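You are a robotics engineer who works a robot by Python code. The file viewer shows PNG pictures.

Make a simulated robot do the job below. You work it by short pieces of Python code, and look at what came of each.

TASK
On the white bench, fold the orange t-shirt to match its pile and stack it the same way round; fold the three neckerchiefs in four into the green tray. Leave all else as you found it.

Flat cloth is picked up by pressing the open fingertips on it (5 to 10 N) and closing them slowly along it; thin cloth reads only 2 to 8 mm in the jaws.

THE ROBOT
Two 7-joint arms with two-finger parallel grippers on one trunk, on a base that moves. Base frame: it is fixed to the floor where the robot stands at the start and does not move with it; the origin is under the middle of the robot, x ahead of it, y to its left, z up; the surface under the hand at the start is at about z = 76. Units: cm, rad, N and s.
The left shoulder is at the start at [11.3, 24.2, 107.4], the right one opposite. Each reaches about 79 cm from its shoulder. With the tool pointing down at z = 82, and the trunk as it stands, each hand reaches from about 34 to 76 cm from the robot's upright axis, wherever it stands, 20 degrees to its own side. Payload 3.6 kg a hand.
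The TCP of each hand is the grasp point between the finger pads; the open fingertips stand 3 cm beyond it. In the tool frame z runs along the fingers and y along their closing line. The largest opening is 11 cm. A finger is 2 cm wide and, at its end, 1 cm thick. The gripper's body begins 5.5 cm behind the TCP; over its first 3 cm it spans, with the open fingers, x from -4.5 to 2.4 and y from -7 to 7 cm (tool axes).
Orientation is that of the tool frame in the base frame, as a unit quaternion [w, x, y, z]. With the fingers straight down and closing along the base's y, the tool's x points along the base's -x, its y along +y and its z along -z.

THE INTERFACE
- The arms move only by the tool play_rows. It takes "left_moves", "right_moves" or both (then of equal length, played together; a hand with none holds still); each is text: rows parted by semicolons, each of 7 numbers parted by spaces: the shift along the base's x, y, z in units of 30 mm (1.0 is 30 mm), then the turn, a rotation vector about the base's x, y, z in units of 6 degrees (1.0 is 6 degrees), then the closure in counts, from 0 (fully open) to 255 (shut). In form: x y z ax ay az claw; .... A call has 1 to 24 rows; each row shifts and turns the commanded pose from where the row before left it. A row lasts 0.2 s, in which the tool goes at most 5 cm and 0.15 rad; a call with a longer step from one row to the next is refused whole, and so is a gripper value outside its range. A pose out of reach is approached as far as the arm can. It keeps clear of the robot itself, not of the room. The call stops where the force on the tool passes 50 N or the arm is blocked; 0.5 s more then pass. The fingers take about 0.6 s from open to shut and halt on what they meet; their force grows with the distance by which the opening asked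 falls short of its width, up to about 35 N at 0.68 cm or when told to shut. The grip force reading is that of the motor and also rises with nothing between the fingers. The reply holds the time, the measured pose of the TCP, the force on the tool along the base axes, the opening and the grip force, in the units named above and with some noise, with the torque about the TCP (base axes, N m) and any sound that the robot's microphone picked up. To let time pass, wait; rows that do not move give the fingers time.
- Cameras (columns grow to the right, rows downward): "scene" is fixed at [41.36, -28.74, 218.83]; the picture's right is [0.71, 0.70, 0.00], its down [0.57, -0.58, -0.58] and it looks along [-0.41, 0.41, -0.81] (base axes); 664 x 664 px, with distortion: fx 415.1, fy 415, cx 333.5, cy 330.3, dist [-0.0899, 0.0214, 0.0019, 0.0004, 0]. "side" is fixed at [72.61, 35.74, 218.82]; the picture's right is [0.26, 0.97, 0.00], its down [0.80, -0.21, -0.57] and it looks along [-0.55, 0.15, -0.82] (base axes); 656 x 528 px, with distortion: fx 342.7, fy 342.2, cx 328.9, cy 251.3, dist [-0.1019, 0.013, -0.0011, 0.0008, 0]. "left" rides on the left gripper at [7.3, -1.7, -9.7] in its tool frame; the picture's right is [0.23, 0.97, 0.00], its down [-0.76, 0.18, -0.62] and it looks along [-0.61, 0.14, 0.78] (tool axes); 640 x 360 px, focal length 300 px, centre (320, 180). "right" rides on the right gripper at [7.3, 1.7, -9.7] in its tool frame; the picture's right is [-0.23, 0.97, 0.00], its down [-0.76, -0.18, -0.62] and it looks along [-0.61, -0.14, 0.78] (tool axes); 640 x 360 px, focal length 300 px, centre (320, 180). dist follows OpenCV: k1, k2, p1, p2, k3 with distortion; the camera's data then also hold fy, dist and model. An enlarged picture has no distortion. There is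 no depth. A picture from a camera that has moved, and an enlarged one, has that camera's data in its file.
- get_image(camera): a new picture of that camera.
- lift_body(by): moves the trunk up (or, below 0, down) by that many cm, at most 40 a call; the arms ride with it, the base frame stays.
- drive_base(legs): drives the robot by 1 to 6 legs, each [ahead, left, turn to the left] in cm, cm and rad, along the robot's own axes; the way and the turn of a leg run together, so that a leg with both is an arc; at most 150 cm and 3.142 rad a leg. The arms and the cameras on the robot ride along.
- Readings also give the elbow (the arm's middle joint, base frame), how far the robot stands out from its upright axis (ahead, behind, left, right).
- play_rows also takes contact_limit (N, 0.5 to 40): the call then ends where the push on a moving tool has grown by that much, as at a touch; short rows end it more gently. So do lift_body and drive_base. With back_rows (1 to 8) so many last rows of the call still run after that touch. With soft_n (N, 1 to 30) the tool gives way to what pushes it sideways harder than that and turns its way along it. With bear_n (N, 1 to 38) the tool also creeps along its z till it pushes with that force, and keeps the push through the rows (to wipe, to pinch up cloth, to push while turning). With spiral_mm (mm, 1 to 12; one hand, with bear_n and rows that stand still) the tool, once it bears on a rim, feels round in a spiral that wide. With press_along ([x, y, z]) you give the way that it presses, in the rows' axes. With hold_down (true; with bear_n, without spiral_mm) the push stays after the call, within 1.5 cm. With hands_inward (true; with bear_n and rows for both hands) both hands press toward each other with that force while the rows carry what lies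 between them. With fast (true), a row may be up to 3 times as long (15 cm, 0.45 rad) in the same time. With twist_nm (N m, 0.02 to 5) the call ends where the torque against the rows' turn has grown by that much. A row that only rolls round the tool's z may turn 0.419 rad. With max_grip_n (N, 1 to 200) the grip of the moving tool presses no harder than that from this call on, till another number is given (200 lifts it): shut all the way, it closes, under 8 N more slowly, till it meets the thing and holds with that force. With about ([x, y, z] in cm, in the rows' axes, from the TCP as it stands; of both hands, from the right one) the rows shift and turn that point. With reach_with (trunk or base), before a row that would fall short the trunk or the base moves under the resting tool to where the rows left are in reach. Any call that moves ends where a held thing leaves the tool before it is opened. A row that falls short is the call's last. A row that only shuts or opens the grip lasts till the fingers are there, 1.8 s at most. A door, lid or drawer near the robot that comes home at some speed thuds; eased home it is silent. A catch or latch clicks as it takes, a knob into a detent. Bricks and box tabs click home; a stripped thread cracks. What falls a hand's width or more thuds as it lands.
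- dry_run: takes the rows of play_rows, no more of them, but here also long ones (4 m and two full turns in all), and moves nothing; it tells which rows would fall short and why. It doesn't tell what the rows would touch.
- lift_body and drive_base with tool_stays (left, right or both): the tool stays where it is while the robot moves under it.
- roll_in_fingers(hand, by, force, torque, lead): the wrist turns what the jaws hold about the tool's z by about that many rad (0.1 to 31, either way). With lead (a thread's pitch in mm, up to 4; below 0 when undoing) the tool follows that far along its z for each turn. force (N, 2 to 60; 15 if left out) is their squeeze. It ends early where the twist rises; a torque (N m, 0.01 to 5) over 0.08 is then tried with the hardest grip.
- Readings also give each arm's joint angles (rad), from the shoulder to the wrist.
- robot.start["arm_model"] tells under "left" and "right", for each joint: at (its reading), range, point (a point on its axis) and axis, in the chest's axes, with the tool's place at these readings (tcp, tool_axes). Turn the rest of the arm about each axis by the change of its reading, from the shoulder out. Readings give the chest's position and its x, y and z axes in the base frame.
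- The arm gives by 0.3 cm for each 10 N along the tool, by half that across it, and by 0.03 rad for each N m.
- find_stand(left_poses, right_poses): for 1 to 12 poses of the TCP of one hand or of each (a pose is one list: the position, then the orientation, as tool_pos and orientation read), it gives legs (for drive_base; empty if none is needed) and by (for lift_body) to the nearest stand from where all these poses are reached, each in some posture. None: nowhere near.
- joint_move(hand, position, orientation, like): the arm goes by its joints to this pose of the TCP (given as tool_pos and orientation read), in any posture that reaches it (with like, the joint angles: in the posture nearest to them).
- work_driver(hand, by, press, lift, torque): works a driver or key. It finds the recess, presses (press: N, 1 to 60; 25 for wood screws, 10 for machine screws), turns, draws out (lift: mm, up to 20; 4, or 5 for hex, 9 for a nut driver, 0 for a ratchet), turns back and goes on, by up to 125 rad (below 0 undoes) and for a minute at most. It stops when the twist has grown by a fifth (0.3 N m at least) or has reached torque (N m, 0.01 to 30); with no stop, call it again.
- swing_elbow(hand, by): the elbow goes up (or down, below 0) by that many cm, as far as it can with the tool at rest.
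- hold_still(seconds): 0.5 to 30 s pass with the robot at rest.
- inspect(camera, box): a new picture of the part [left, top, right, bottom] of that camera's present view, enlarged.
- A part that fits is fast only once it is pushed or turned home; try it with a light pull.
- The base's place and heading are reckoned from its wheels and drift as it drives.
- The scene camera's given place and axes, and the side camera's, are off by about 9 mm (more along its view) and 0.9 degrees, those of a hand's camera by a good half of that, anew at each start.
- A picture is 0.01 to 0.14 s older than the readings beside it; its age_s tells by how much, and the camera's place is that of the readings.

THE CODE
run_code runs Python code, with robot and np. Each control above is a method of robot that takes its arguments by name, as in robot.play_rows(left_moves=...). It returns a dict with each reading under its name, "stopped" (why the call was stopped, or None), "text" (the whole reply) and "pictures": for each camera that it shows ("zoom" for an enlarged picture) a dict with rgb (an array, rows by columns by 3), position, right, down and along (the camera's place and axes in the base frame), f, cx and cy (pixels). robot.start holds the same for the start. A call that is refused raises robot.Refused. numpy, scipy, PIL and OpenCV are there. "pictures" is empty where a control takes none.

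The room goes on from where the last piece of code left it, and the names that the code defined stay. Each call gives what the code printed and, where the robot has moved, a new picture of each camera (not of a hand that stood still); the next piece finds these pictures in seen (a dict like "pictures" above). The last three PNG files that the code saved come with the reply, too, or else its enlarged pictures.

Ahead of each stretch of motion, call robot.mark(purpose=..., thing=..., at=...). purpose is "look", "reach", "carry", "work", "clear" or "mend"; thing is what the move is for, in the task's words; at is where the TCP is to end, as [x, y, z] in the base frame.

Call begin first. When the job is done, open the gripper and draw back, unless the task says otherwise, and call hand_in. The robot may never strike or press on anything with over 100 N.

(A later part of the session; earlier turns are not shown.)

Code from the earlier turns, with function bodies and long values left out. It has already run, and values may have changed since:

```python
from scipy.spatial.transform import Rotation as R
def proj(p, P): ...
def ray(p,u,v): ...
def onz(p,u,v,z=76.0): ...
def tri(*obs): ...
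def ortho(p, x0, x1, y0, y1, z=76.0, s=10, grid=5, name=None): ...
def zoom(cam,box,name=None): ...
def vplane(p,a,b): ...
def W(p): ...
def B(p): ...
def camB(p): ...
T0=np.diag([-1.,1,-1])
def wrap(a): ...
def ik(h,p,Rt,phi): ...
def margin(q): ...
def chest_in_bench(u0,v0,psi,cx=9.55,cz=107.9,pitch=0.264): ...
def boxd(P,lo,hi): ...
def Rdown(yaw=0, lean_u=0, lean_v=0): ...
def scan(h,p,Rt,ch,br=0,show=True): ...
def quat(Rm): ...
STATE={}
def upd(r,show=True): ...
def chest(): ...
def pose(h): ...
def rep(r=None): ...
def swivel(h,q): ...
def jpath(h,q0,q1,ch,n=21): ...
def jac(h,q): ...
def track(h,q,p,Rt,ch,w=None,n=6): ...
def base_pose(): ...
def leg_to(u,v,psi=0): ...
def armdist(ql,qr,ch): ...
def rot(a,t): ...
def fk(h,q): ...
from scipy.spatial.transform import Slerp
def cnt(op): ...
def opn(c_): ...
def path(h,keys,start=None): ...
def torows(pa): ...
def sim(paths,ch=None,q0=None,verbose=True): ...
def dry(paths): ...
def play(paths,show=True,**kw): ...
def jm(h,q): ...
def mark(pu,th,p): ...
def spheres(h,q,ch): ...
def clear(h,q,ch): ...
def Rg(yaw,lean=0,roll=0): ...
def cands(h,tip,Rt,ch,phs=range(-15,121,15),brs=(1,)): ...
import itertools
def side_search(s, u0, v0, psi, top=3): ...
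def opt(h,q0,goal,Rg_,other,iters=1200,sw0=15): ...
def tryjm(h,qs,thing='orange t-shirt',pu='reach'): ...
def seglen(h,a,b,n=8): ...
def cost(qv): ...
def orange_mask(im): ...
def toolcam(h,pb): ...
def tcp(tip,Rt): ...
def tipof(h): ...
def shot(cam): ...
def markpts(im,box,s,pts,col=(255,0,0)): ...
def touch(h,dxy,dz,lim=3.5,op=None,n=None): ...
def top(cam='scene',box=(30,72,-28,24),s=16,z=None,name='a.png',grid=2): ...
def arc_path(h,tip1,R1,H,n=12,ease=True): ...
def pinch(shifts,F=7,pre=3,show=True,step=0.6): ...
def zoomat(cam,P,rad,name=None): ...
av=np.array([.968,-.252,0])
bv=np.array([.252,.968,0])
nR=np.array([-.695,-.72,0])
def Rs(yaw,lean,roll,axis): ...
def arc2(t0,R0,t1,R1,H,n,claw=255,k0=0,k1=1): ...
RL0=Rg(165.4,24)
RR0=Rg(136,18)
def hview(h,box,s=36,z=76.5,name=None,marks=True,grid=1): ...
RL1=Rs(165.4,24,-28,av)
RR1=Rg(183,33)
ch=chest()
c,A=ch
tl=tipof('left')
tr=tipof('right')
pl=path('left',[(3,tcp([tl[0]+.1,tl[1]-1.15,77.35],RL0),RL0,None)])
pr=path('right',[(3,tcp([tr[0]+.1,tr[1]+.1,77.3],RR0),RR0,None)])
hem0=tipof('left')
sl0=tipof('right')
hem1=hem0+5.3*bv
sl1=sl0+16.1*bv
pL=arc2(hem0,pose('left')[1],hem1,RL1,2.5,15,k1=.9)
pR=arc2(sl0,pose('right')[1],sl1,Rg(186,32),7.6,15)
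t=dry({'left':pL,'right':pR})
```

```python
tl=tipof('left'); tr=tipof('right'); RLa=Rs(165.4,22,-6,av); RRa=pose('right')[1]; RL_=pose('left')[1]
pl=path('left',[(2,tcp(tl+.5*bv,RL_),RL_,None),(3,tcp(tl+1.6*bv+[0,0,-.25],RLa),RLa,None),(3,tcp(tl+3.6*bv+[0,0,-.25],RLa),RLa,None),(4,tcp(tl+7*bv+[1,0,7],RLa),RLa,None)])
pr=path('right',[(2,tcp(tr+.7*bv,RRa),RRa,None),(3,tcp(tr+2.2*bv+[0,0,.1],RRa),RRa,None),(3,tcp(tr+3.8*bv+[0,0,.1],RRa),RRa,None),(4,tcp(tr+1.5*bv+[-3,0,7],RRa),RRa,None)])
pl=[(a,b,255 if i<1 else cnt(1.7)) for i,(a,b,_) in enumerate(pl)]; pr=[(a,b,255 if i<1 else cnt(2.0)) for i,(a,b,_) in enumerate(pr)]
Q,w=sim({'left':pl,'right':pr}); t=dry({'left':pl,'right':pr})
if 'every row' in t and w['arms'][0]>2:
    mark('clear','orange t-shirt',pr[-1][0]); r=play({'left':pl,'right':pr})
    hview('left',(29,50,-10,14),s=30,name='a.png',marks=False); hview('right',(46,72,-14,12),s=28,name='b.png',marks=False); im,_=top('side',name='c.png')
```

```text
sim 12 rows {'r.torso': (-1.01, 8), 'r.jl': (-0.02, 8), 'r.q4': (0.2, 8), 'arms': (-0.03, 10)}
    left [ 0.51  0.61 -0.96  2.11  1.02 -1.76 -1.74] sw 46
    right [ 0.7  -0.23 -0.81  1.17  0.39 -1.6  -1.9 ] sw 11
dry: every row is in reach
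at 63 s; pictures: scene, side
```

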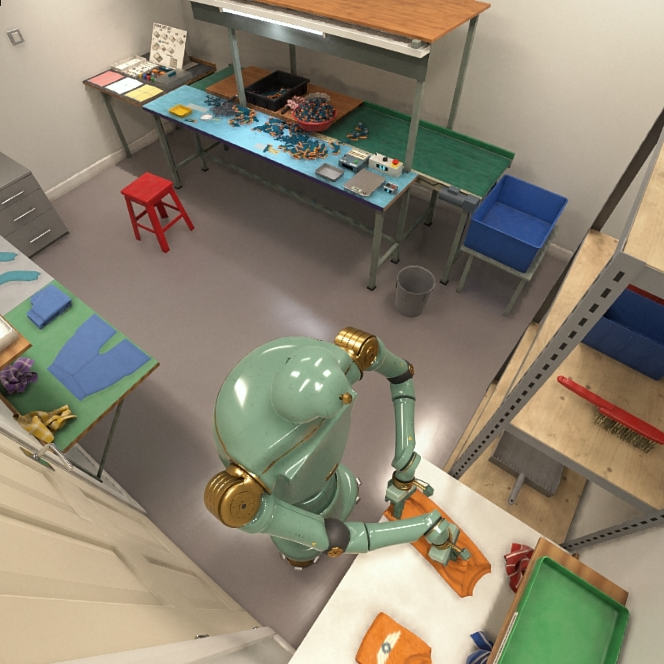

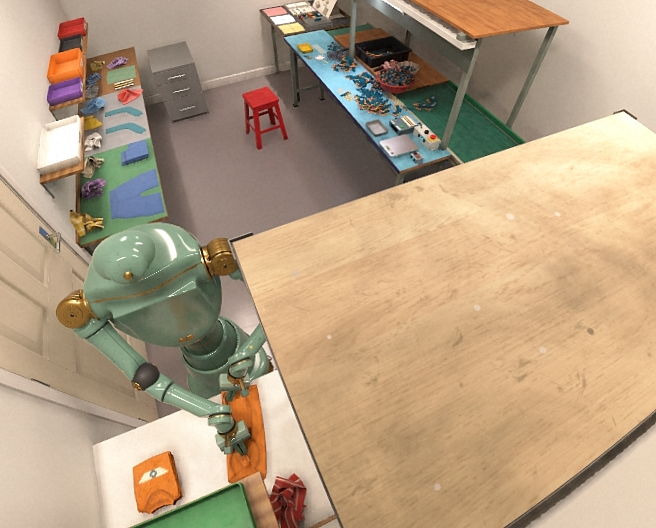

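```python
def Rax(camdir_deg,lean_out,tilt,s):
    """closing along the shirt axis. s=+1 left hand. camdir: +1 camera to the left, -1 to the right. lean_out: wrist outward; tilt: fingers toward +a"""
    Rt=rot([0,0,1],np.radians(-14.6-90*camdir_deg))@T0
    Rt=rot(av,np.radians(-s*lean_out))@Rt
    return rot(bv,np.radians(-tilt))@Rt
print(Rax(1,20,0,1)[:,0],Rax(1,20,25,1)[:,2])
hemC=np.array([34.1,3.9,76.7])
for du in(3,6):
  chx=chest_in_bench(du,-6.93,0,3.67,124.95,.098); c,A=chx; R_={}
  for h,s in(('left',1),('right',-1)):
    R_[h]=[]
    for cd,lo,ph in itertools.product((1,-1),(10,20,32),(15,40,65)):
        t0_=hemC+2.6*av+s*4.8*bv; t1_=t0_+28.4*av+[0,0,2]
        pa=arc2(t0_,Rax(cd,lo,0,s),t1_,Rax(cd,lo,28,s),13,12)
        so=ik(h,A.T@(pa[0][0]-c),A.T@pa[0][1],np.radians(ph))
        if not so or margin(so[1])<.05: continue
        q=so[1]; qs=[]; m={}
        for p_,Rt,_ in pa:
            q=track(h,q,p_,Rt,chx,n=4); qs.append(q); d=clear(h,q,chx); d['torso']+=3; d['table']+=2; d['jl']=margin(q)*25; d['q4']=(q[3]-.3)*15
            for k,v in d.items(): m[k]=min(m.get(k,99),v)
        k=min(m,key=m.get); R_[h].append((m[k],k,(cd,lo,ph),qs))
    R_[h].sort(key=lambda x:-x[0]); print(du,h,[(round(x[0],1),x[1],x[2]) for x in R_[h][:8]])
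  L=[]
  for a in R_['left'][:8]:
    for b in R_['right'][:8]:
        ad=min(armdist(x,y,chx) for x,y in zip(a[3][::3],b[3][::3])); L.append((round(min(ad,a[0],b[0]),1),round(ad,1),a[2],b[2],a[3][0],b[3][0]))
  L.sort(key=lambda x:-x[0])
  for l in L[:5]: print('   ',l)
```

```text
[ 0.24  0.91 -0.34] [ 0.3  -0.43 -0.85]
3 left [(np.float64(3.4), 'jl', (-1, 10, 15)), (np.float64(3.0), 'post', (1, 10, 15)), (np.float64(3.0), 'post', (-1, 20, 15)), (np.float64(1.9), 'post', (-1, 10, 40)), (np.float64(1.9), 'post', (1, 10, 40)), (np.float64(1.0), 'post', (1, 20, 15)), (np.float64(0.5), 'post', (-1, 20, 40)), (np.float64(0.5), 'post', (1, 20, 40))]
3 right [(np.float64(5.5), 'camarm', (-1, 32, 65)), (np.float64(4.4), 'camarm', (-1, 20, 65)), (np.float64(4.0), 'camarm', (-1, 32, 40)), (np.float64(3.6), 'camarm', (-1, 10, 65)), (np.float64(2.9), 'camarm', (-1, 32, 15)), (np.float64(2.8), 'camarm', (-1, 20, 40)), (np.float64(1.6), 'jl', (1, 10, 65)), (np.float64(1.3), 'camarm', (-1, 10, 40))]
    (np.float64(3.4), np.float64(4.4), (-1, 10, 15), (-1, 32, 65), array([ 0.14,  0.23, -0.39,  1.86,  1.2 , -2.21,  2.59]), array([ 0.96,  0.38, -1.78,  1.79,  0.83, -0.91,  0.62]))
    (np.float64(3.4), np.float64(4.4), (-1, 10, 15), (-1, 32, 40), array([ 0.14,  0.23, -0.39,  1.86,  1.2 , -2.21,  2.59]), array([ 0.6 ,  0.38, -1.36,  1.79,  0.89, -1.15,  0.31]))
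    (np.float64(3.0), np.float64(7.8), (1, 10, 15), (-1, 32, 65), array([ 0.14,  0.23, -0.39,  1.86,  1.2 , -2.21, -0.55]), array([ 0.96,  0.38, -1.78,  1.79,  0.83, -0.91,  0.62]))
    (np.float64(3.0), np.float64(5.4), (1, 10, 15), (-1, 20, 65), array([ 0.14,  0.23, -0.39,  1.86,  1.2 , -2.21, -0.55]), array([ 1.02,  0.26, -1.78,  1.74,  1.07, -1.19,  0.68]))
    (np.float64(3.0), np.float64(7.8), (1, 10, 15), (-1, 32, 40), array([ 0.14,  0.23, -0.39,  1.86,  1.2 , -2.21, -0.55]), array([ 0.6 ,  0.38, -1.36,  1.79,  0.89, -1.15,  0.31]))
6 left [(np.float64(3.0), 'post', (-1, 20, 15)), (np.float64(2.9), 'camarm', (1, 10, 15)), (np.float64(1.2), 'jl', (-1, 10, 15)), (np.float64(1.0), 'post', (1, 20, 15)), (np.float64(0.8), 'post', (1, 10, 40)), (np.float64(0.3), 'jl', (-1, 10, 40)), (np.float64(-0.2), 'post', (-1, 20, 40)), (np.float64(-0.3), 'post', (1, 20, 40))]
6 right [(np.float64(5.6), 'camarm', (-1, 32, 65)), (np.float64(5.5), 'jl', (1, 10, 65)), (np.float64(4.5), 'camarm', (-1, 20, 65)), (np.float64(4.0), 'camarm', (-1, 32, 40)), (np.float64(3.8), 'jl', (1, 20, 65)), (np.float64(3.7), 'camarm', (-1, 10, 65)), (np.float64(2.8), 'camarm', (-1, 20, 40)), (np.float64(2.8), 'camarm', (-1, 32, 15))]
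    (np.float64(3.0), np.float64(7.2), (-1, 20, 15), (-1, 32, 65), array([ 0.03,  0.23, -0.25,  1.92,  1.32, -2.18,  2.46]), array([ 0.98,  0.38, -1.87,  1.86,  0.72, -0.94,  0.79]))
    (np.float64(3.0), np.float64(4.8), (-1, 20, 15), (-1, 20, 65), array([ 0.03,  0.23, -0.25,  1.92,  1.32, -2.18,  2.46]), array([ 1.03,  0.26, -1.86,  1.81,  1.01, -1.21,  0.82]))
    (np.float64(3.0), np.float64(7.2), (-1, 20, 15), (-1, 32, 40), array([ 0.03,  0.23, -0.25,  1.92,  1.32, -2.18,  2.46]), array([ 0.61,  0.41, -1.45,  1.86,  0.8 , -1.14,  0.44]))
    (np.float64(3.0), np.float64(3.1), (-1, 20, 15), (-1, 10, 65), array([ 0.03,  0.23, -0.25,  1.92,  1.32, -2.18,  2.46]), array([ 1.06,  0.15, -1.84,  1.72,  1.23, -1.42,  0.85]))
    (np.float64(2.9), np.float64(7.8), (1, 10, 15), (-1, 32, 65), array([ 0.06,  0.27, -0.41,  1.96,  1.19, -2.21, -0.52]), array([ 0.98,  0.38, -1.87,  1.86,  0.72, -0.94,  0.79]))
at 63 s; pictures: none, as the robot has not moved
```

```python
tl=tipof('left'); tr=tipof('right'); RLa=Rs(165.4,22,-8,av); RRa=pose('right')[1]; RL_=pose('left')[1]
RHL=Rax(1,10,0,1); RHR=Rax(-1,30,0,-1)
hovL=hemC+2.8*av+4.3*bv+[0,-1.1,5]; hovR=hemC+2.8*av-4.2*bv+[0,0,5]
pr=path('right',[(2,tcp(tr+.7*bv,RRa),RRa,None),(3,tcp(tr+2.6*bv+[0,0,.1],RRa),RRa,None),(3,tcp(tr+1.0*bv+[-1.5,0,4.5],Rg(180,35)),Rg(180,35),None),(4,tcp([53,-6,85],Rs(160,32,14,av)),Rs(160,32,14,av),None),(7,tcp([44,-8,85],Rs(112,15,28,av)),Rs(112,15,28,av),None),(5,tcp(hovR+[0,-4,1.5],RHR),RHR,None)])
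pl=path('left',[(7,None,None,None),(2,tcp(tl+.5*bv,RL_),RL_,None),(3,tcp(tl+1.6*bv+[0,0,-.25],RLa),RLa,None),(3,tcp(tl+3.6*bv+[0,0,-.25],RLa),RLa,None),(3,tcp(tl+6*bv+[0,0,4.5],Rs(185,16,-8,av)),Rs(185,16,-8,av),None),(6,tcp(hovL+[0,-1,1],Rs(232,6,-10,av)),Rs(232,6,-10,av),None)])
pl=[(a,b,255 if i<8 else cnt(1.7) if i<17 else cnt(3.2)) for i,(a,b,_) in enumerate(pl)]; pr=[(a,b,255 if i<1 else cnt(2.0) if i<10 else cnt(3.2)) for i,(a,b,_) in enumerate(pr)]
Q,w=sim({'left':pl,'right':pr}); t=dry({'left':pl,'right':pr})
```

```text
sim 24 rows {'l.camarm': (3.85, 24), 'r.torso': (-12.9, 22), 'r.camarm': (4.9, 24), 'r.jl': (-0.33, 24), 'arms': (2.75, 6)}
    left [ 0.45  0.38 -0.74  1.92  1.43 -2.29 -0.53] sw 31
    right [-0.07 -0.73  0.01  1.95  0.49 -2.04 -0.83] sw -60
dry: every row is in reach
at 63 s; pictures: scene, side
```

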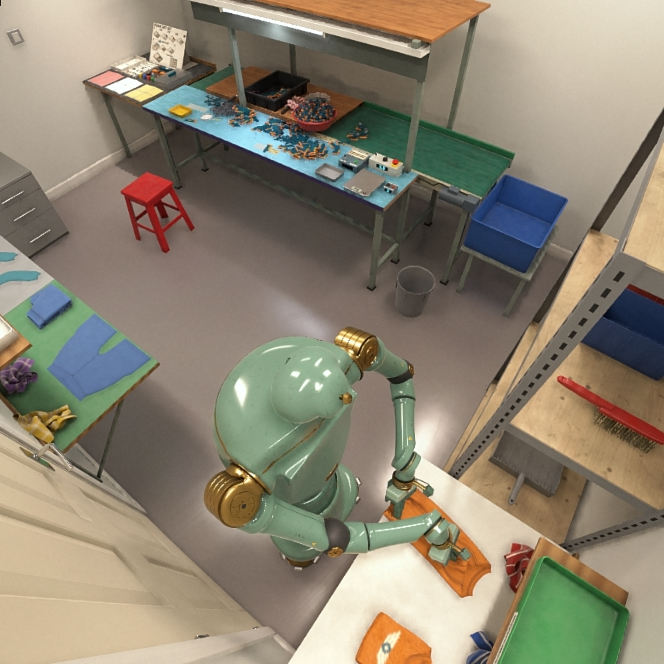

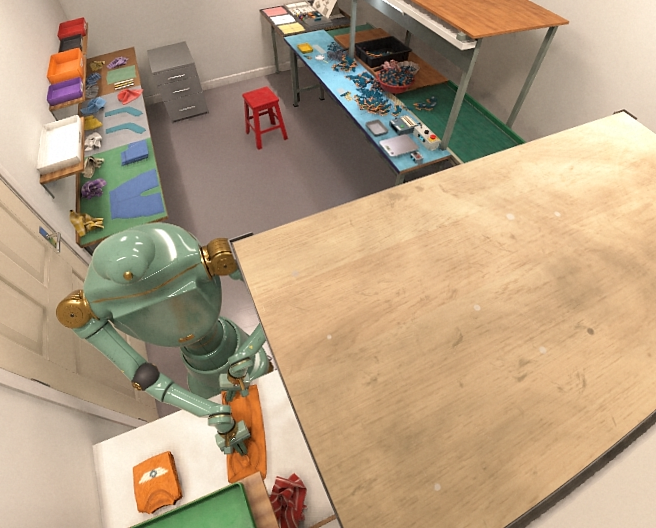

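```python
pr=path('right',[(2,tcp(tr+.7*bv,RRa),RRa,None),(3,tcp(tr+2.6*bv+[0,0,.1],RRa),RRa,None),(3,tcp(tr+0.5*bv+[-1,0,4.5],Rg(183,34)),Rg(183,34),None),(3,tcp([56,-7,85],Rg(178,32)),Rg(178,32),None),(4,tcp([54,-12,86],Rg(170,30)),Rg(170,30),None)])
pl=path('left',[(4,None,None,None),(2,tcp(tl+.5*bv,RL_),RL_,None),(3,tcp(tl+1.6*bv+[0,0,-.25],RLa),RLa,None),(3,tcp(tl+3.6*bv+[0,0,-.25],RLa),RLa,None),(3,tcp(tl+6*bv+[0,0,4.5],Rs(175,18,-8,av)),Rs(175,18,-8,av),None)])
pl=[(a,b,255 if i<5 else cnt(1.7) if i<14 else cnt(3.2)) for i,(a,b,_) in enumerate(pl)]; pr=[(a,b,255 if i<1 else cnt(2.0) if i<9 else cnt(3.2)) for i,(a,b,_) in enumerate(pr)]
Q,w=sim({'left':pl,'right':pr}); t=dry({'left':pl,'right':pr})
if 'every row' in t and w['arms'][0]>2.5:
    mark('clear','orange t-shirt',pr[-1][0]); r=play({'left':pl,'right':pr})
    hview('left',(29,50,-10,14),s=30,name='a.png',marks=False); im,_=top('scene',name='b.png'); im,_=top('side',name='c.png')
```

```text
sim 15 rows {'r.torso': (-0.46, 5), 'r.jl': (0.06, 5), 'arms': (2.84, 5)}
    left [ 0.47  0.53 -0.96  2.04  1.03 -1.82 -1.58] sw 41
    right [ 0.53 -0.07 -0.61  1.54  0.43 -1.9  -1.76] sw 6
dry: every row is in reach
   left joints allow a turn about the tool's z of : [2.269, -2.618]
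   right joints allow a turn about the tool's z of : [0.524, -1.92]
l tcp [37.7   3.97 84.91] z [ 0.28 -0.15 -0.95] y [-0.08 -0.99  0.14] open 3.19 grip 0.1 F [ 0.05 -0.31 -0.5 ] 
    q [ 0.46  0.53 -0.95  2.05  1.02 -1.83 -1.57] elb [17. 31. 99.] camarm 7.4
r tcp [ 52.48 -11.7   88.42] z [ 0.5  -0.09 -0.86] y [-0.17 -0.99  0.  ] open 3.19 grip 0.0 F [ 0.17 -0.23  0.  ] 
    q [ 0.53 -0.07 -0.62  1.54  0.42 -1.9  -1.76] elb [ 21. -27.  97.] torso 1.2
at 66 s; pictures: scene, right, left, side, a.png, b.png, c.png
```

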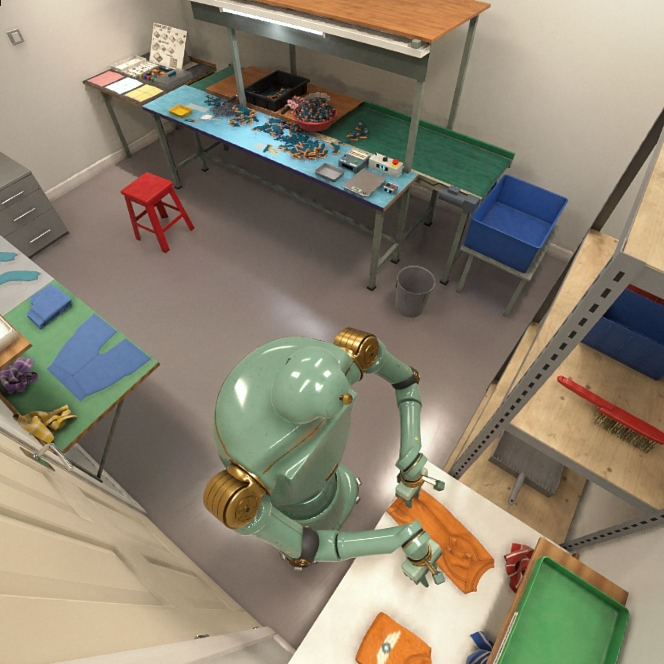

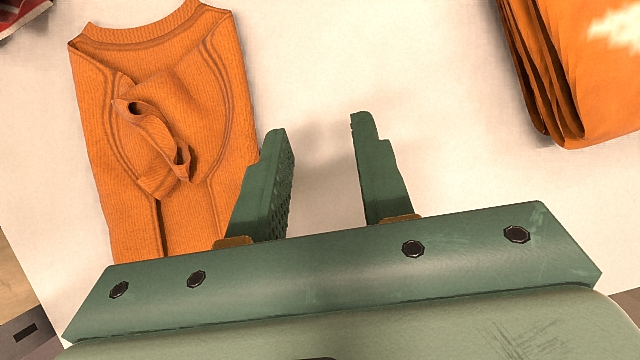

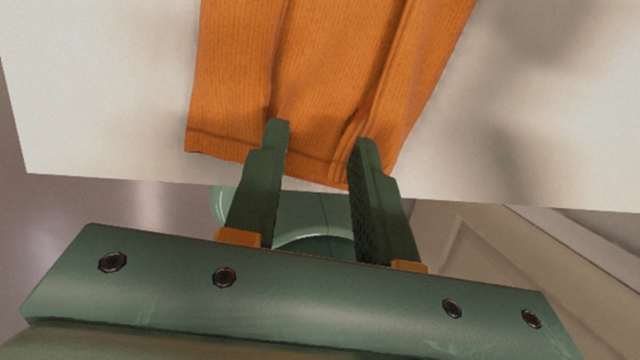

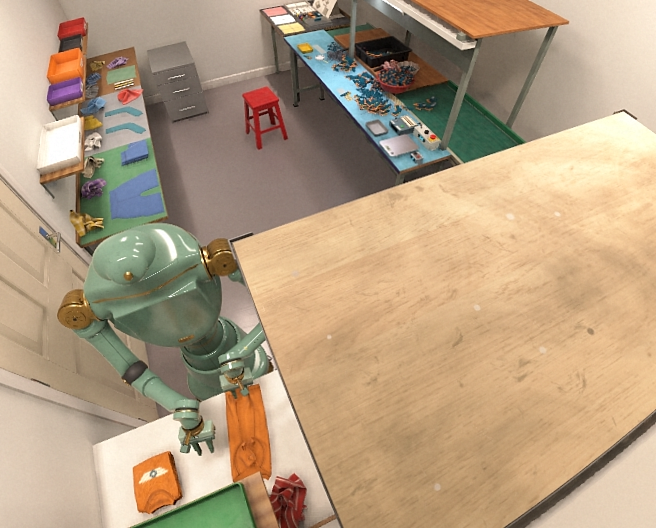

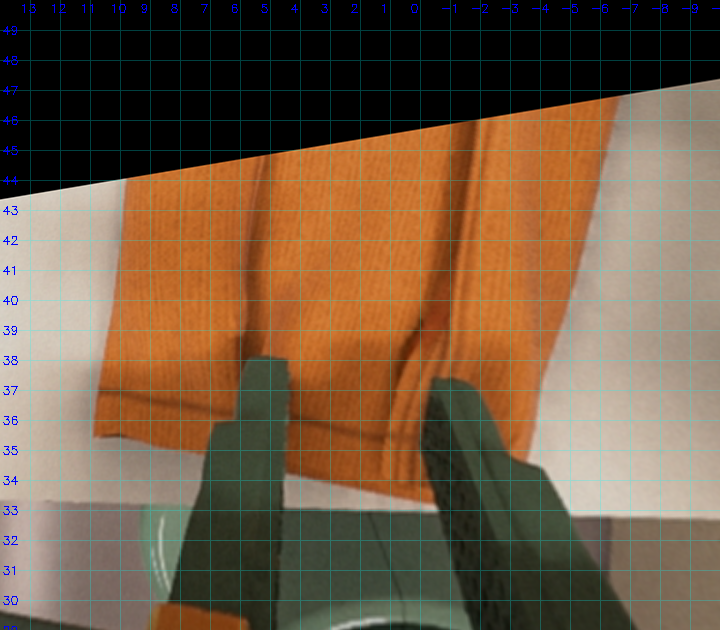

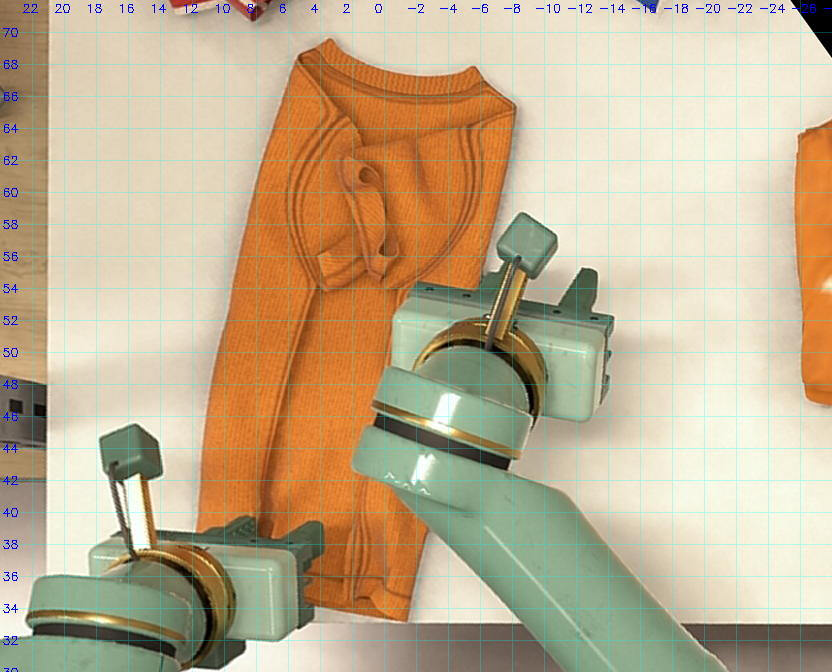

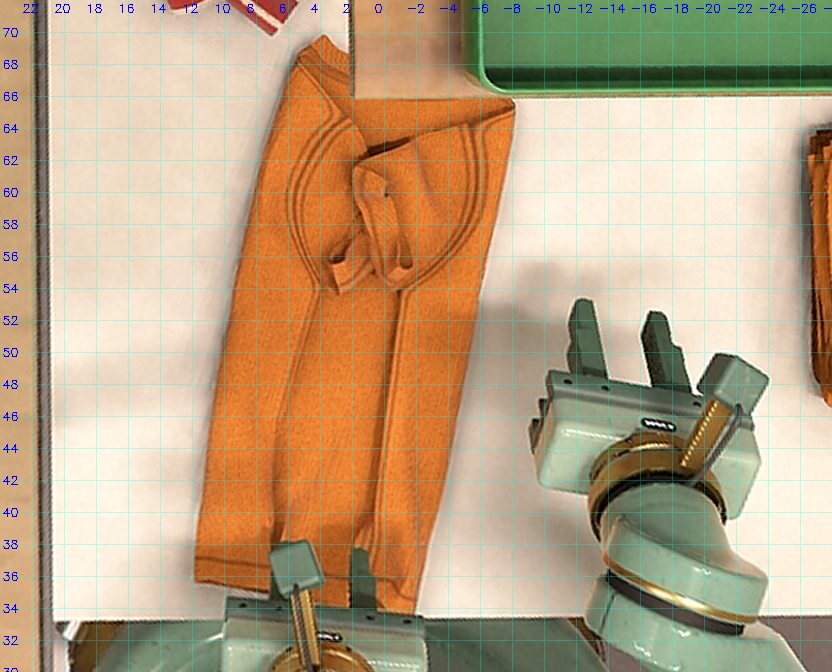

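```python
ANG=-10.5; av=np.array([np.cos(np.radians(ANG)),np.sin(np.radians(ANG)),0]); bv=np.array([-av[1],av[0],0])
def Rax(camdir,lean_out,tilt,s):
    Rt=rot([0,0,1],np.radians(ANG-90*camdir))@T0
    return rot(bv,np.radians(-tilt))@rot(av,np.radians(-s*lean_out))@Rt
hemC=np.array([34.35,4.95,76.8]); ch=chest(); c,A=ch
gL=hemC+2.5*av+4.5*bv+[0,-1.1,0]; gR=hemC+2.5*av-4.1*bv
for loL,phL,loR,phR,tilt in((8,12,28,50,32),(4,12,30,55,32),(8,0,30,60,34),(12,5,25,60,34)):
    pL=arc2(gL+1.3*av,Rax(1,loL,0,1),gL+27.1*av+[0,0,2],Rax(1,loL,tilt,1),12,20); pR=arc2(gR+1.3*av,Rax(-1,loR,0,-1),gR+27.1*av+[0,0,2],Rax(-1,loR,tilt,-1),12,20)
    q0={'left':ik('left',A.T@(pL[0][0]-c),A.T@pL[0][1],np.radians(phL))[1],'right':ik('right',A.T@(pR[0][0]-c),A.T@pR[0][1],np.radians(phR))[1]}
    print(loL,phL,loR,phR,q0); Q,w=sim({'left':pL,'right':pR},ch,q0)
```

```text
8 12 28 50 {'left': array([ 0.25,  0.16, -0.38,  1.74,  1.15, -2.23, -0.52]), 'right': array([ 0.8 ,  0.28, -1.43,  1.6 ,  1.1 , -1.15,  0.21])}
sim 20 rows {'l.post': (3.4, 7), 'l.torso': (4.33, 7), 'l.camarm': (3.4, 7), 'r.camarm': (4.19, 8), 'arms': (4.5, 1)}
    left [ 0.75  0.06 -0.53  0.95  0.69 -1.11 -1.13] sw 21
    right [ 0.99  0.09 -1.34  0.89  0.84 -0.66 -0.37] sw 60
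4 12 30 55 {'left': array([ 0.26,  0.16, -0.43,  1.74,  1.1 , -2.26, -0.47]), 'right': array([ 0.85,  0.31, -1.5 ,  1.6 ,  1.09, -1.05,  0.22])}
sim 20 rows {'l.post': (4.33, 7), 'l.torso': (3.94, 7), 'l.camarm': (3.3, 7), 'r.camarm': (4.65, 8), 'arms': (4.08, 1)}
    left [ 0.77  0.06 -0.61  0.96  0.63 -1.12 -1.  ] sw 24
    right [ 1.02  0.11 -1.41  0.89  0.9  -0.59 -0.38] sw 65
8 0 30 60 {'left': array([ 0.2 ,  0.01, -0.23,  1.74,  1.03, -2.3 , -0.64]), 'right': array([ 0.91,  0.31, -1.58,  1.6 ,  1.09, -0.99,  0.26])}
sim 20 rows {'l.post': (3.42, 8), 'l.torso': (0.61, 5), 'l.camarm': (4.05, 7), 'r.table': (4.98, 20), 'r.camarm': (4.91, 8), 'arms': (4.9, 15)}
    left [ 0.71  0.03 -0.44  0.98  0.62 -1.09 -1.18] sw 15
    right [ 1.04  0.12 -1.5   0.91  0.82 -0.54 -0.26] sw 69
12 5 25 60 {'left': array([ 0.21,  0.07, -0.24,  1.73,  1.13, -2.26, -0.63]), 'right': array([ 0.94,  0.26, -1.6 ,  1.58,  1.15, -1.11,  0.32])}
sim 20 rows {'l.post': (2.53, 7), 'l.torso': (2.58, 7), 'l.camarm': (3.85, 7), 'r.camarm': (4.46, 8), 'arms': (4.72, 20)}
    left [ 0.71  0.03 -0.39  0.96  0.72 -1.08 -1.29] sw 14
    right [ 1.06  0.09 -1.52  0.9   0.77 -0.66 -0.13] sw 70
at 66 s; pictures: none, as the robot has not moved
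```

```python
def arc3(t0,R0,t1,R1,H,n,claw=255,rk=.55,pw=0.75):
    sl=Slerp([0,1],R.from_matrix([R0,R1])); pa=[]
    for i in range(n+1):
        k=i/n; s=k-0.35*np.sin(2*np.pi*k)/(2*np.pi); a=np.pi*s; f=pw*(1-np.cos(a))/2+(1-pw)*s
        tip=np.array(t0)+(np.array(t1)-t0)*f+[0,0,H*np.sin(a)]; Rt=sl([min(1,k/rk)]).as_matrix()[0]; pa.append((tip-3*Rt[:,2],Rt,claw))
    return pa
RHL=rot([0,0,1],np.radians(-8))@Rax(1,5,0,1); RHR=Rax(-1,30,0,-1)
RHL1=rot(bv,np.radians(-32))@RHL; RHR1=rot(bv,np.radians(-32))@RHR
pL=arc3(gL+1.3*av,RHL,gL+27.1*av+[0,0,2],RHL1,11.5,20,rk=.45); pR=arc3(gR+1.3*av,RHR,gR+27.1*av+[0,0,2],RHR1,11.5,20,rk=.45)
qhL=ik('left',A.T@(tcp(gL+[0,0,3.5],RHL)-c),A.T@RHL,np.radians(12))[1]; qhR=ik('right',A.T@(tcp(gR+[0,0,3.5],RHR)-c),A.T@RHR,np.radians(55))[1]
Q,w=sim({'left':pL,'right':pR},ch,{'left':qhL,'right':qhR})
qL0=np.array(STATE['left_joint angles']); qR0=np.array(STATE['right_joint angles'])
print(qhL,jpath('left',qL0,qhL,ch),[round(armdist(qL0+(qhL-qL0)*k,qR0,ch),1) for k in np.linspace(0,1,6)])
print(qhR,jpath('right',qR0,qhR,ch),[round(armdist(qhL,qR0+(qhR-qR0)*k,ch),1) for k in np.linspace(0,1,6)])
```

```text
sim 20 rows {'l.post': (3.91, 9), 'l.camarm': (4.11, 1), 'r.camarm': (4.47, 8), 'arms': (4.3, 8)}
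    left [ 0.77  0.05 -0.58  0.95  0.65 -1.13 -1.17] sw 23
    right [ 1.07  0.11 -1.54  0.89  0.92 -0.54 -0.31] sw 72
[ 0.25  0.17 -0.41  1.87  1.31 -2.5  -0.42] (np.float64(1.4), np.float64(83.4), {'post': 5.2, 'rackshelf': 19.0, 'wall': 53.7, 'shelf': 24.5, 'table': 12.0, 'torso': 4.8, 'camarm': 3.6}) [np.float64(9.7), np.float64(8.8), np.float64(7.8), np.float64(7.9), np.float64(8.9), np.float64(10.1)]
[ 0.88  0.33 -1.5   1.74  1.11 -1.16  0.35] (np.float64(6.8), np.float64(83.0), {'post': 20.8, 'rackshelf': 29.6, 'wall': 11.7, 'shelf': 13.1, 'table': 10.3, 'torso': 1.2, 'camarm': 4.5}) [np.float64(10.1), np.float64(8.3), np.float64(6.1), np.float64(4.0), np.float64(2.9), np.float64(4.4)]
at 66 s; pictures: none, as the robot has not moved
```

```python
r=tryjm('left',[qhL,ik('left',A.T@(tcp(gL+[0,0,3.5],RHL)-c),A.T@RHL,np.radians(5))[1]])
qhR=ik('right',A.T@(tcp(gR+[0,-2.5,4],RHR)-c),A.T@RHR,np.radians(55))[1]
if r is not None: r=tryjm('right',[qhR])
hview('left',(29,46,-2,16),name='a.png',z=76.8); hview('right',(29,46,-8,10),name='b.png',z=76.8)
```

```text
l tcp [37.64  8.06 83.32] z [-0.03 -0.08 -1.  ] y [ 0.95 -0.32 -0.  ] open 3.19 grip 0.0 F [-0.11 -0.08 -0.2 ] 
    q [ 0.27  0.21 -0.45  1.87  1.32 -2.46 -0.4 ] elb [13. 23. 95.] camarm 3.5
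r tcp [ 52.52 -11.68  88.46] z [ 0.5  -0.09 -0.86] y [-0.17 -0.99  0.  ] open 3.19 grip 0.0 F [ 0.18  0.48 -0.1 ] 
    q [ 0.53 -0.07 -0.62  1.54  0.42 -1.89 -1.76] elb [ 21. -27.  98.] torso 1.2
accepted [ 0.25  0.17 -0.41  1.87  1.31 -2.5  -0.42] 68.1
l tcp [37.63  8.03 83.34] z [-0.03 -0.08 -1.  ] y [ 0.95 -0.31  0.  ] open 3.19 grip 0.0 F [-0.07  0.21 -0.2 ] 
    q [ 0.27  0.21 -0.45  1.87  1.32 -2.46 -0.39] elb [13. 23. 95.] camarm 3.5
r tcp [35.75 -3.52 83.7 ] z [ 0.09  0.49 -0.87] y [-0.98  0.18 -0.  ] open 3.19 grip 0.2 F [-0.18  0.13  0.2 ] 
    q [ 0.84  0.41 -1.44  1.82  1.13 -1.2   0.31] elb [ 26. -41. 103.] camarm 4.9
accepted [ 0.85  0.41 -1.45  1.81  1.12 -1.18  0.31] 70.7
at 71 s; pictures: scene, right, left, side, a.png, b.png
```

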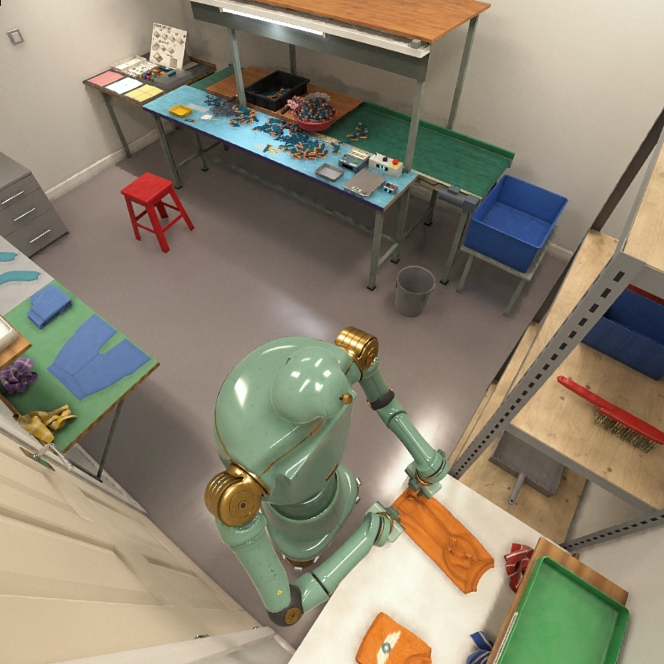

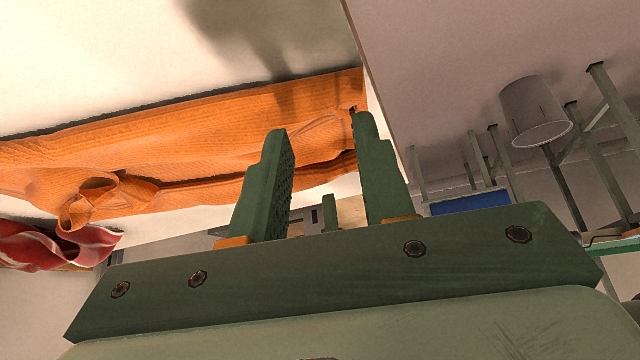

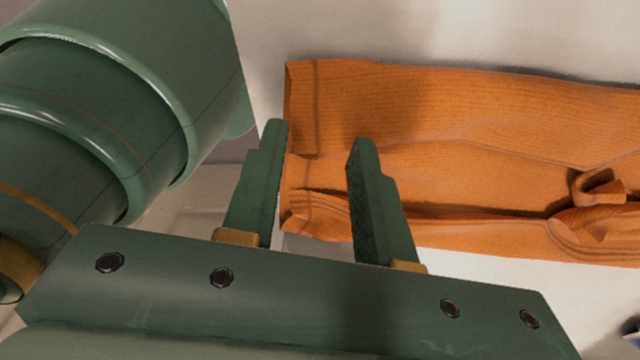

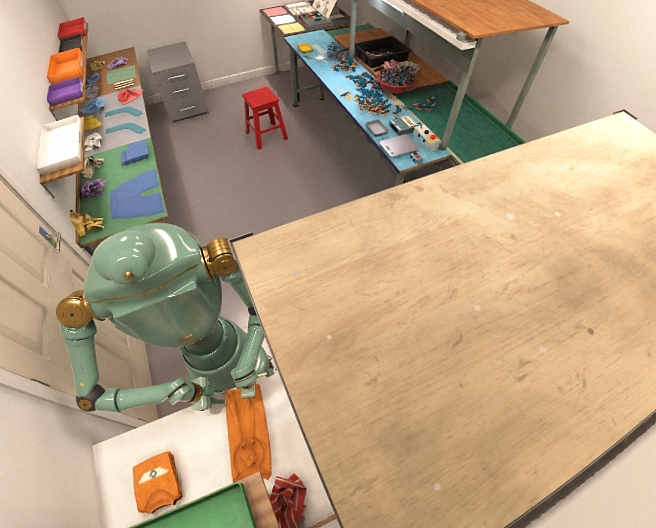

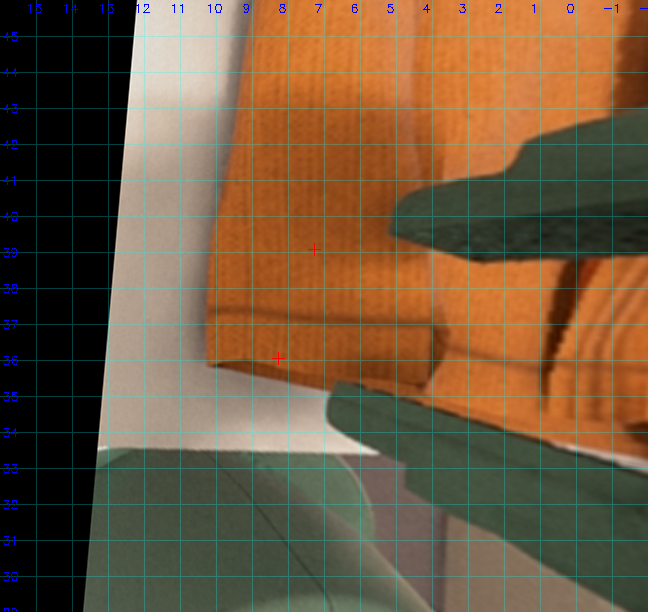

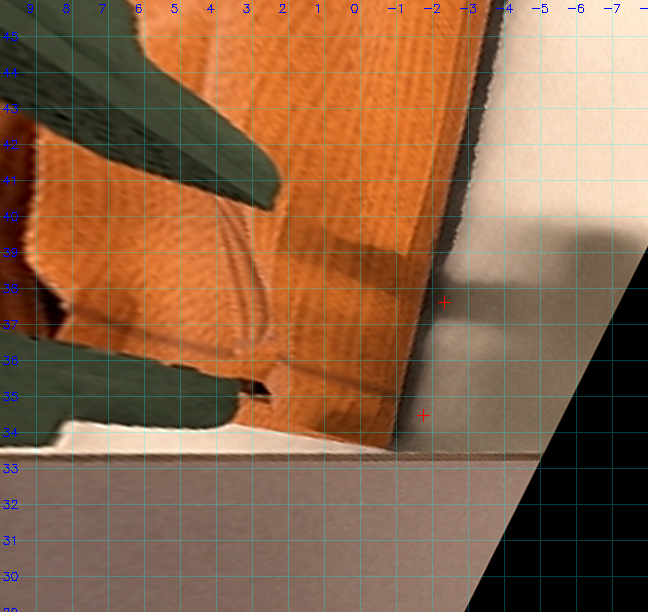

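```python
za=camB(zoom('right',[20,140,200,260],'a.png')); zb=camB(zoom('left',[480,130,640,260],'b.png')); zc=zoomat('scene',[58,0,77.5],8,'c.png')
```

```text
at 71 s; pictures: a.png, b.png, c.png
```

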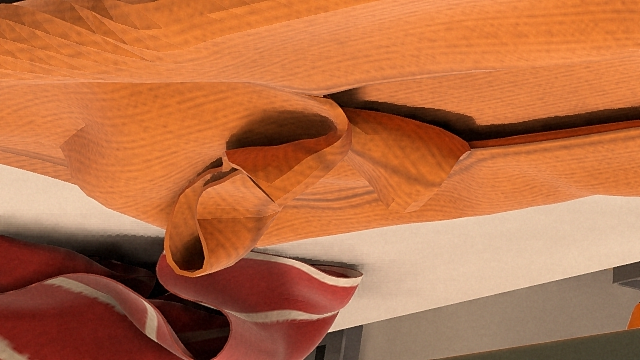

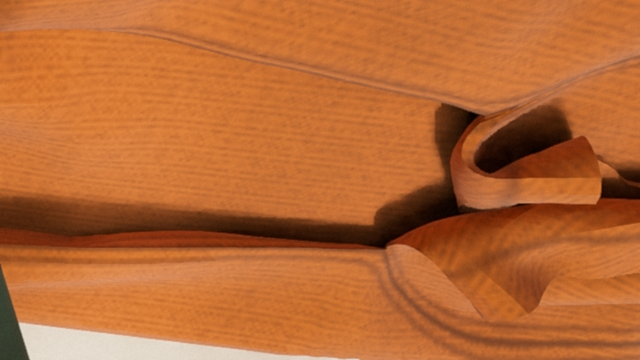

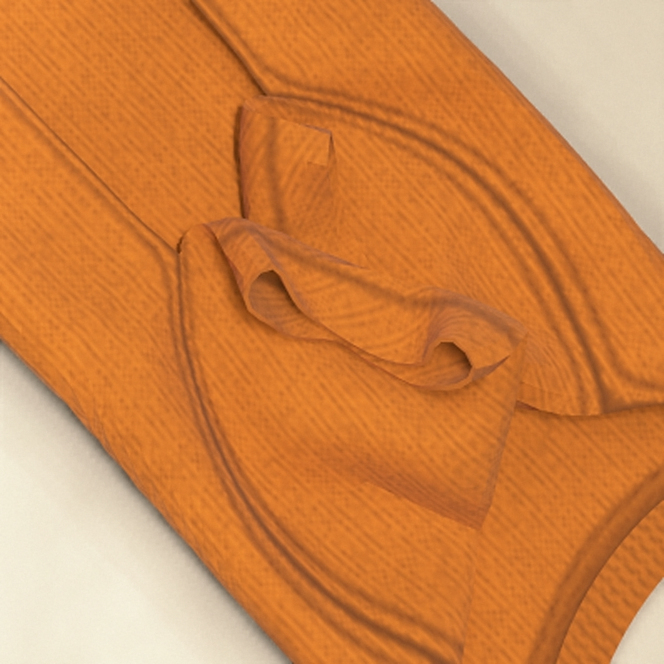

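```python
print(tri((za,190,274),(zc,455,365)),tri((za,340,125),(zc,262,285)),tri((za,228,155),(zc,350,345)),tri((za,410,208),(zc,328,140)),tri((za,470,148),(zc,245,100)))
```

```text
(array([60.19,  0.5 , 80.81]), [0.57, 0.57]) (array([55.6 ,  0.41, 77.47]), [0.96, 0.96]) (array([58.31, -0.08, 77.97]), [0.44, 0.44]) (array([55.53,  3.51, 79.28]), [0.33, 0.33]) (array([53.44,  3.51, 77.9 ]), [0.37, 0.37])
at 71 s; pictures: none, as the robot has not moved
```

```python
RK=rot(bv,np.radians(-16))@Rax(1,5,0,1)
pl=path('left',[(4,tcp([47,3,85],rot(bv,np.radians(-10))@RHL),rot(bv,np.radians(-10))@RHL,None),(5,tcp([57.2,-5.5,82],RK),RK,None)])
Q,w=sim({'left':pl})
if w['arms'][0]>3 and w['l.post'][0]>3:
    mark('mend','orange t-shirt',pl[-1][0]); r=play({'left':pl})
    zb=camB(zoom('left',[160,0,480,200],'a.png')); za=camB(zoom('right',[0,110,240,280],'b.png'))
    hview('left',(50,68,-10,8),name='c.png',z=78)
```

```text
sim 9 rows {'l.post': (4.91, 1), 'l.torso': (3.15, 9), 'l.camarm': (3.47, 1)}
    left [ 0.79 -0.09 -0.63  1.06  0.81 -1.67 -0.67] sw 16
   left joints allow a turn about the tool's z of : [2.443, -1.745]
l tcp [56.48 -5.07 84.94] z [ 0.25 -0.13 -0.96] y [ 0.94 -0.18  0.27] open 3.19 grip 0.1 F [ 0.17 -0.23 -0.7 ] 
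    q [ 0.8  -0.08 -0.65  1.07  0.82 -1.68 -0.66] elb [ 27.  13. 103.] torso 3.3
r tcp [35.77 -3.49 83.71] z [ 0.09  0.49 -0.87] y [-0.98  0.18 -0.  ] open 3.19 grip 0.0 F [-0.3   0.05  0.  ] 
    q [ 0.84  0.41 -1.44  1.81  1.12 -1.2   0.31] elb [ 26. -41. 103.] camarm 4.9
at 73 s; pictures: scene, left, side, a.png, b.png, c.png
```

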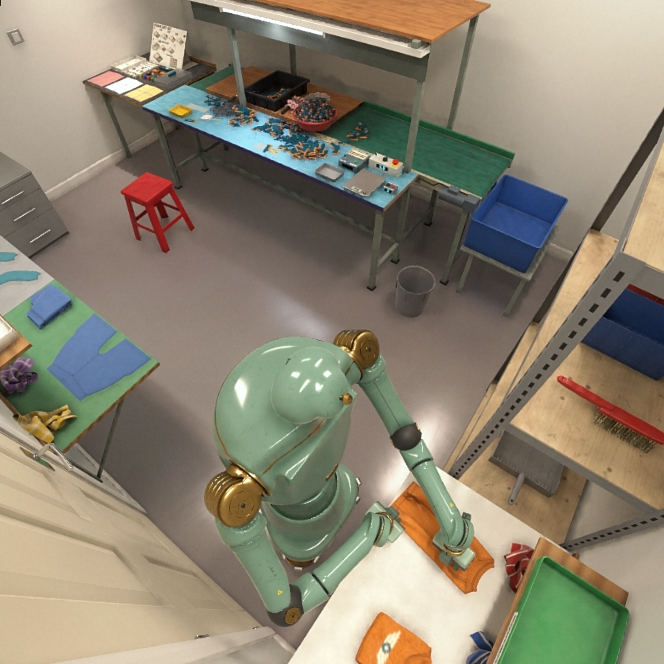

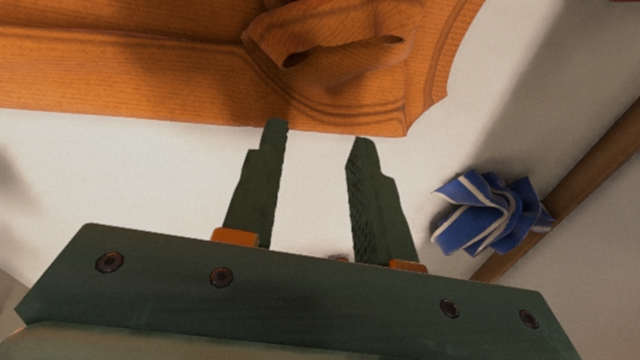

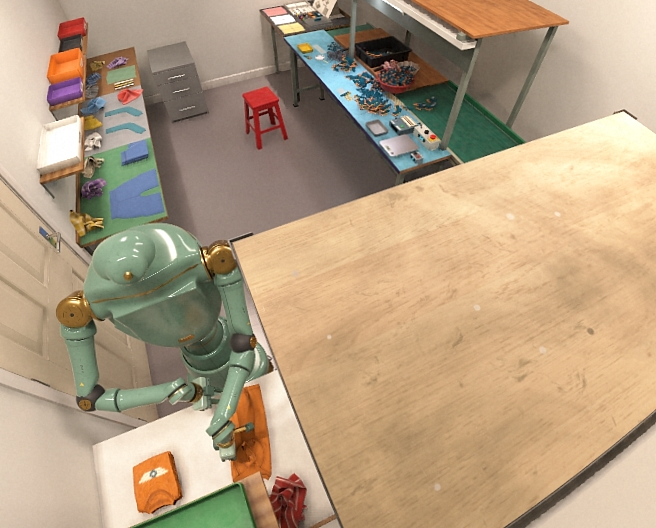

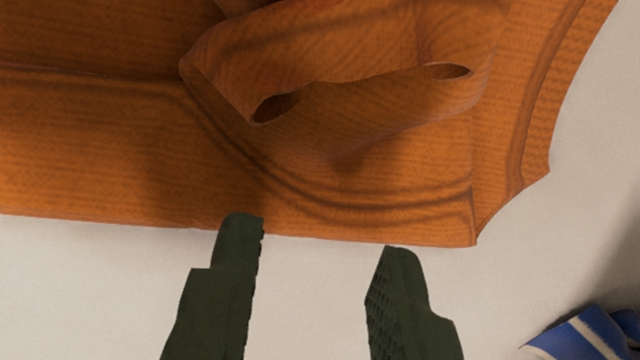

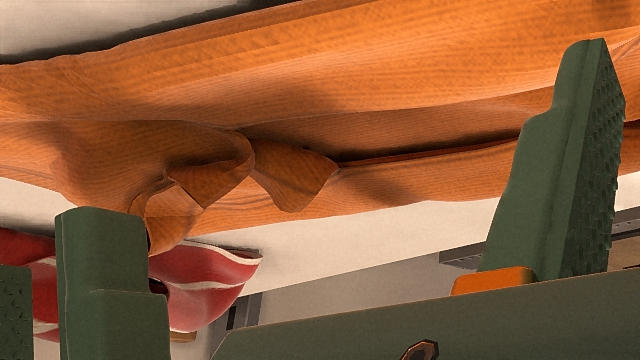

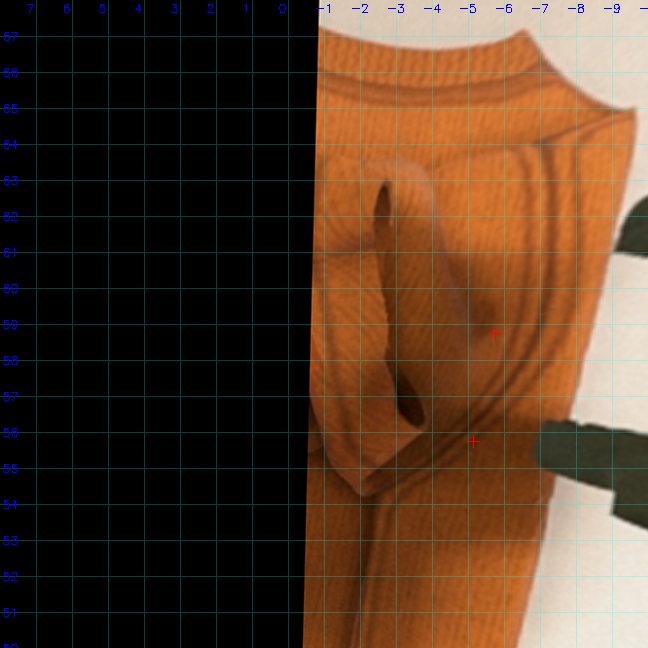

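```python
zb2=dict(zb); zb2['position']=zb['position']+[0,1.3,0]
print('far loop',tri((zb2,470,70),(zc,470,365)),'near loop',tri((zb2,252,122),(zc,245,300)),'mid',tri((zb2,330,83),(zc,335,340)),'armpit',tri((zb2,180,72),(zc,178,250)),'dome edge',tri((zb2,470,125),(zc,480,527)), 'neck tip')
```

```text
far loop (array([60.71,  0.06, 81.56]), [0.11, 0.11]) near loop (array([55.7 , -1.59, 79.82]), [0.18, 0.18]) mid (array([57.99, -0.93, 79.35]), [0.09, 0.09]) armpit (array([54.07, -1.06, 77.6 ]), [0.22, 0.22]) dome edge (array([62.77, -2.58, 79.06]), [0.03, 0.03]) neck tip
at 73 s; pictures: none, as the robot has not moved
```

```python
pl=path('left',[(2,tcp([59.0,-5.4,79.5],RK),RK,None),(5,tcp([58.0,-0.3,79.3],RK),RK,None),(4,tcp([57.0,3.8,78.7],RK),RK,None),(3,tcp([55.0,4.5,83],RK),RK,None)])
Q,w=sim({'left':pl})
if w['l.post'][0]>3:
    mark('mend','orange t-shirt',pl[-1][0]); r=play({'left':pl})
    za=camB(zoom('right',[0,110,240,280],'a.png')); im,_=top('scene',name='b.png'); im,_=top('side',name='c.png')
```

```text
sim 14 rows {'l.torso': (3.37, 2), 'l.camarm': (4.46, 14)}
    left [ 0.66  0.15 -0.55  1.41  0.99 -1.84 -0.66] sw 23
   left joints allow a turn about the tool's z of : [2.443, -2.094]
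l tcp [54.2   4.96 85.82] z [ 0.25 -0.14 -0.96] y [ 0.95 -0.17  0.28] open 3.19 grip 0.0 F [ 0.21  0.07 -0.4 ] 
    q [ 0.65  0.16 -0.55  1.41  0.99 -1.84 -0.66] elb [ 24.  21. 100.] camarm 4.5
r tcp [35.76 -3.51 83.71] z [ 0.09  0.49 -0.87] y [-0.98  0.18 -0.  ] open 3.19 grip 0.1 F [-0.28  0.15  0.  ] 
    q [ 0.84  0.41 -1.44  1.81  1.13 -1.2   0.31] elb [ 26. -41. 103.] camarm 4.9
at 76 s; pictures: scene, left, side, a.png, b.png, c.png
```

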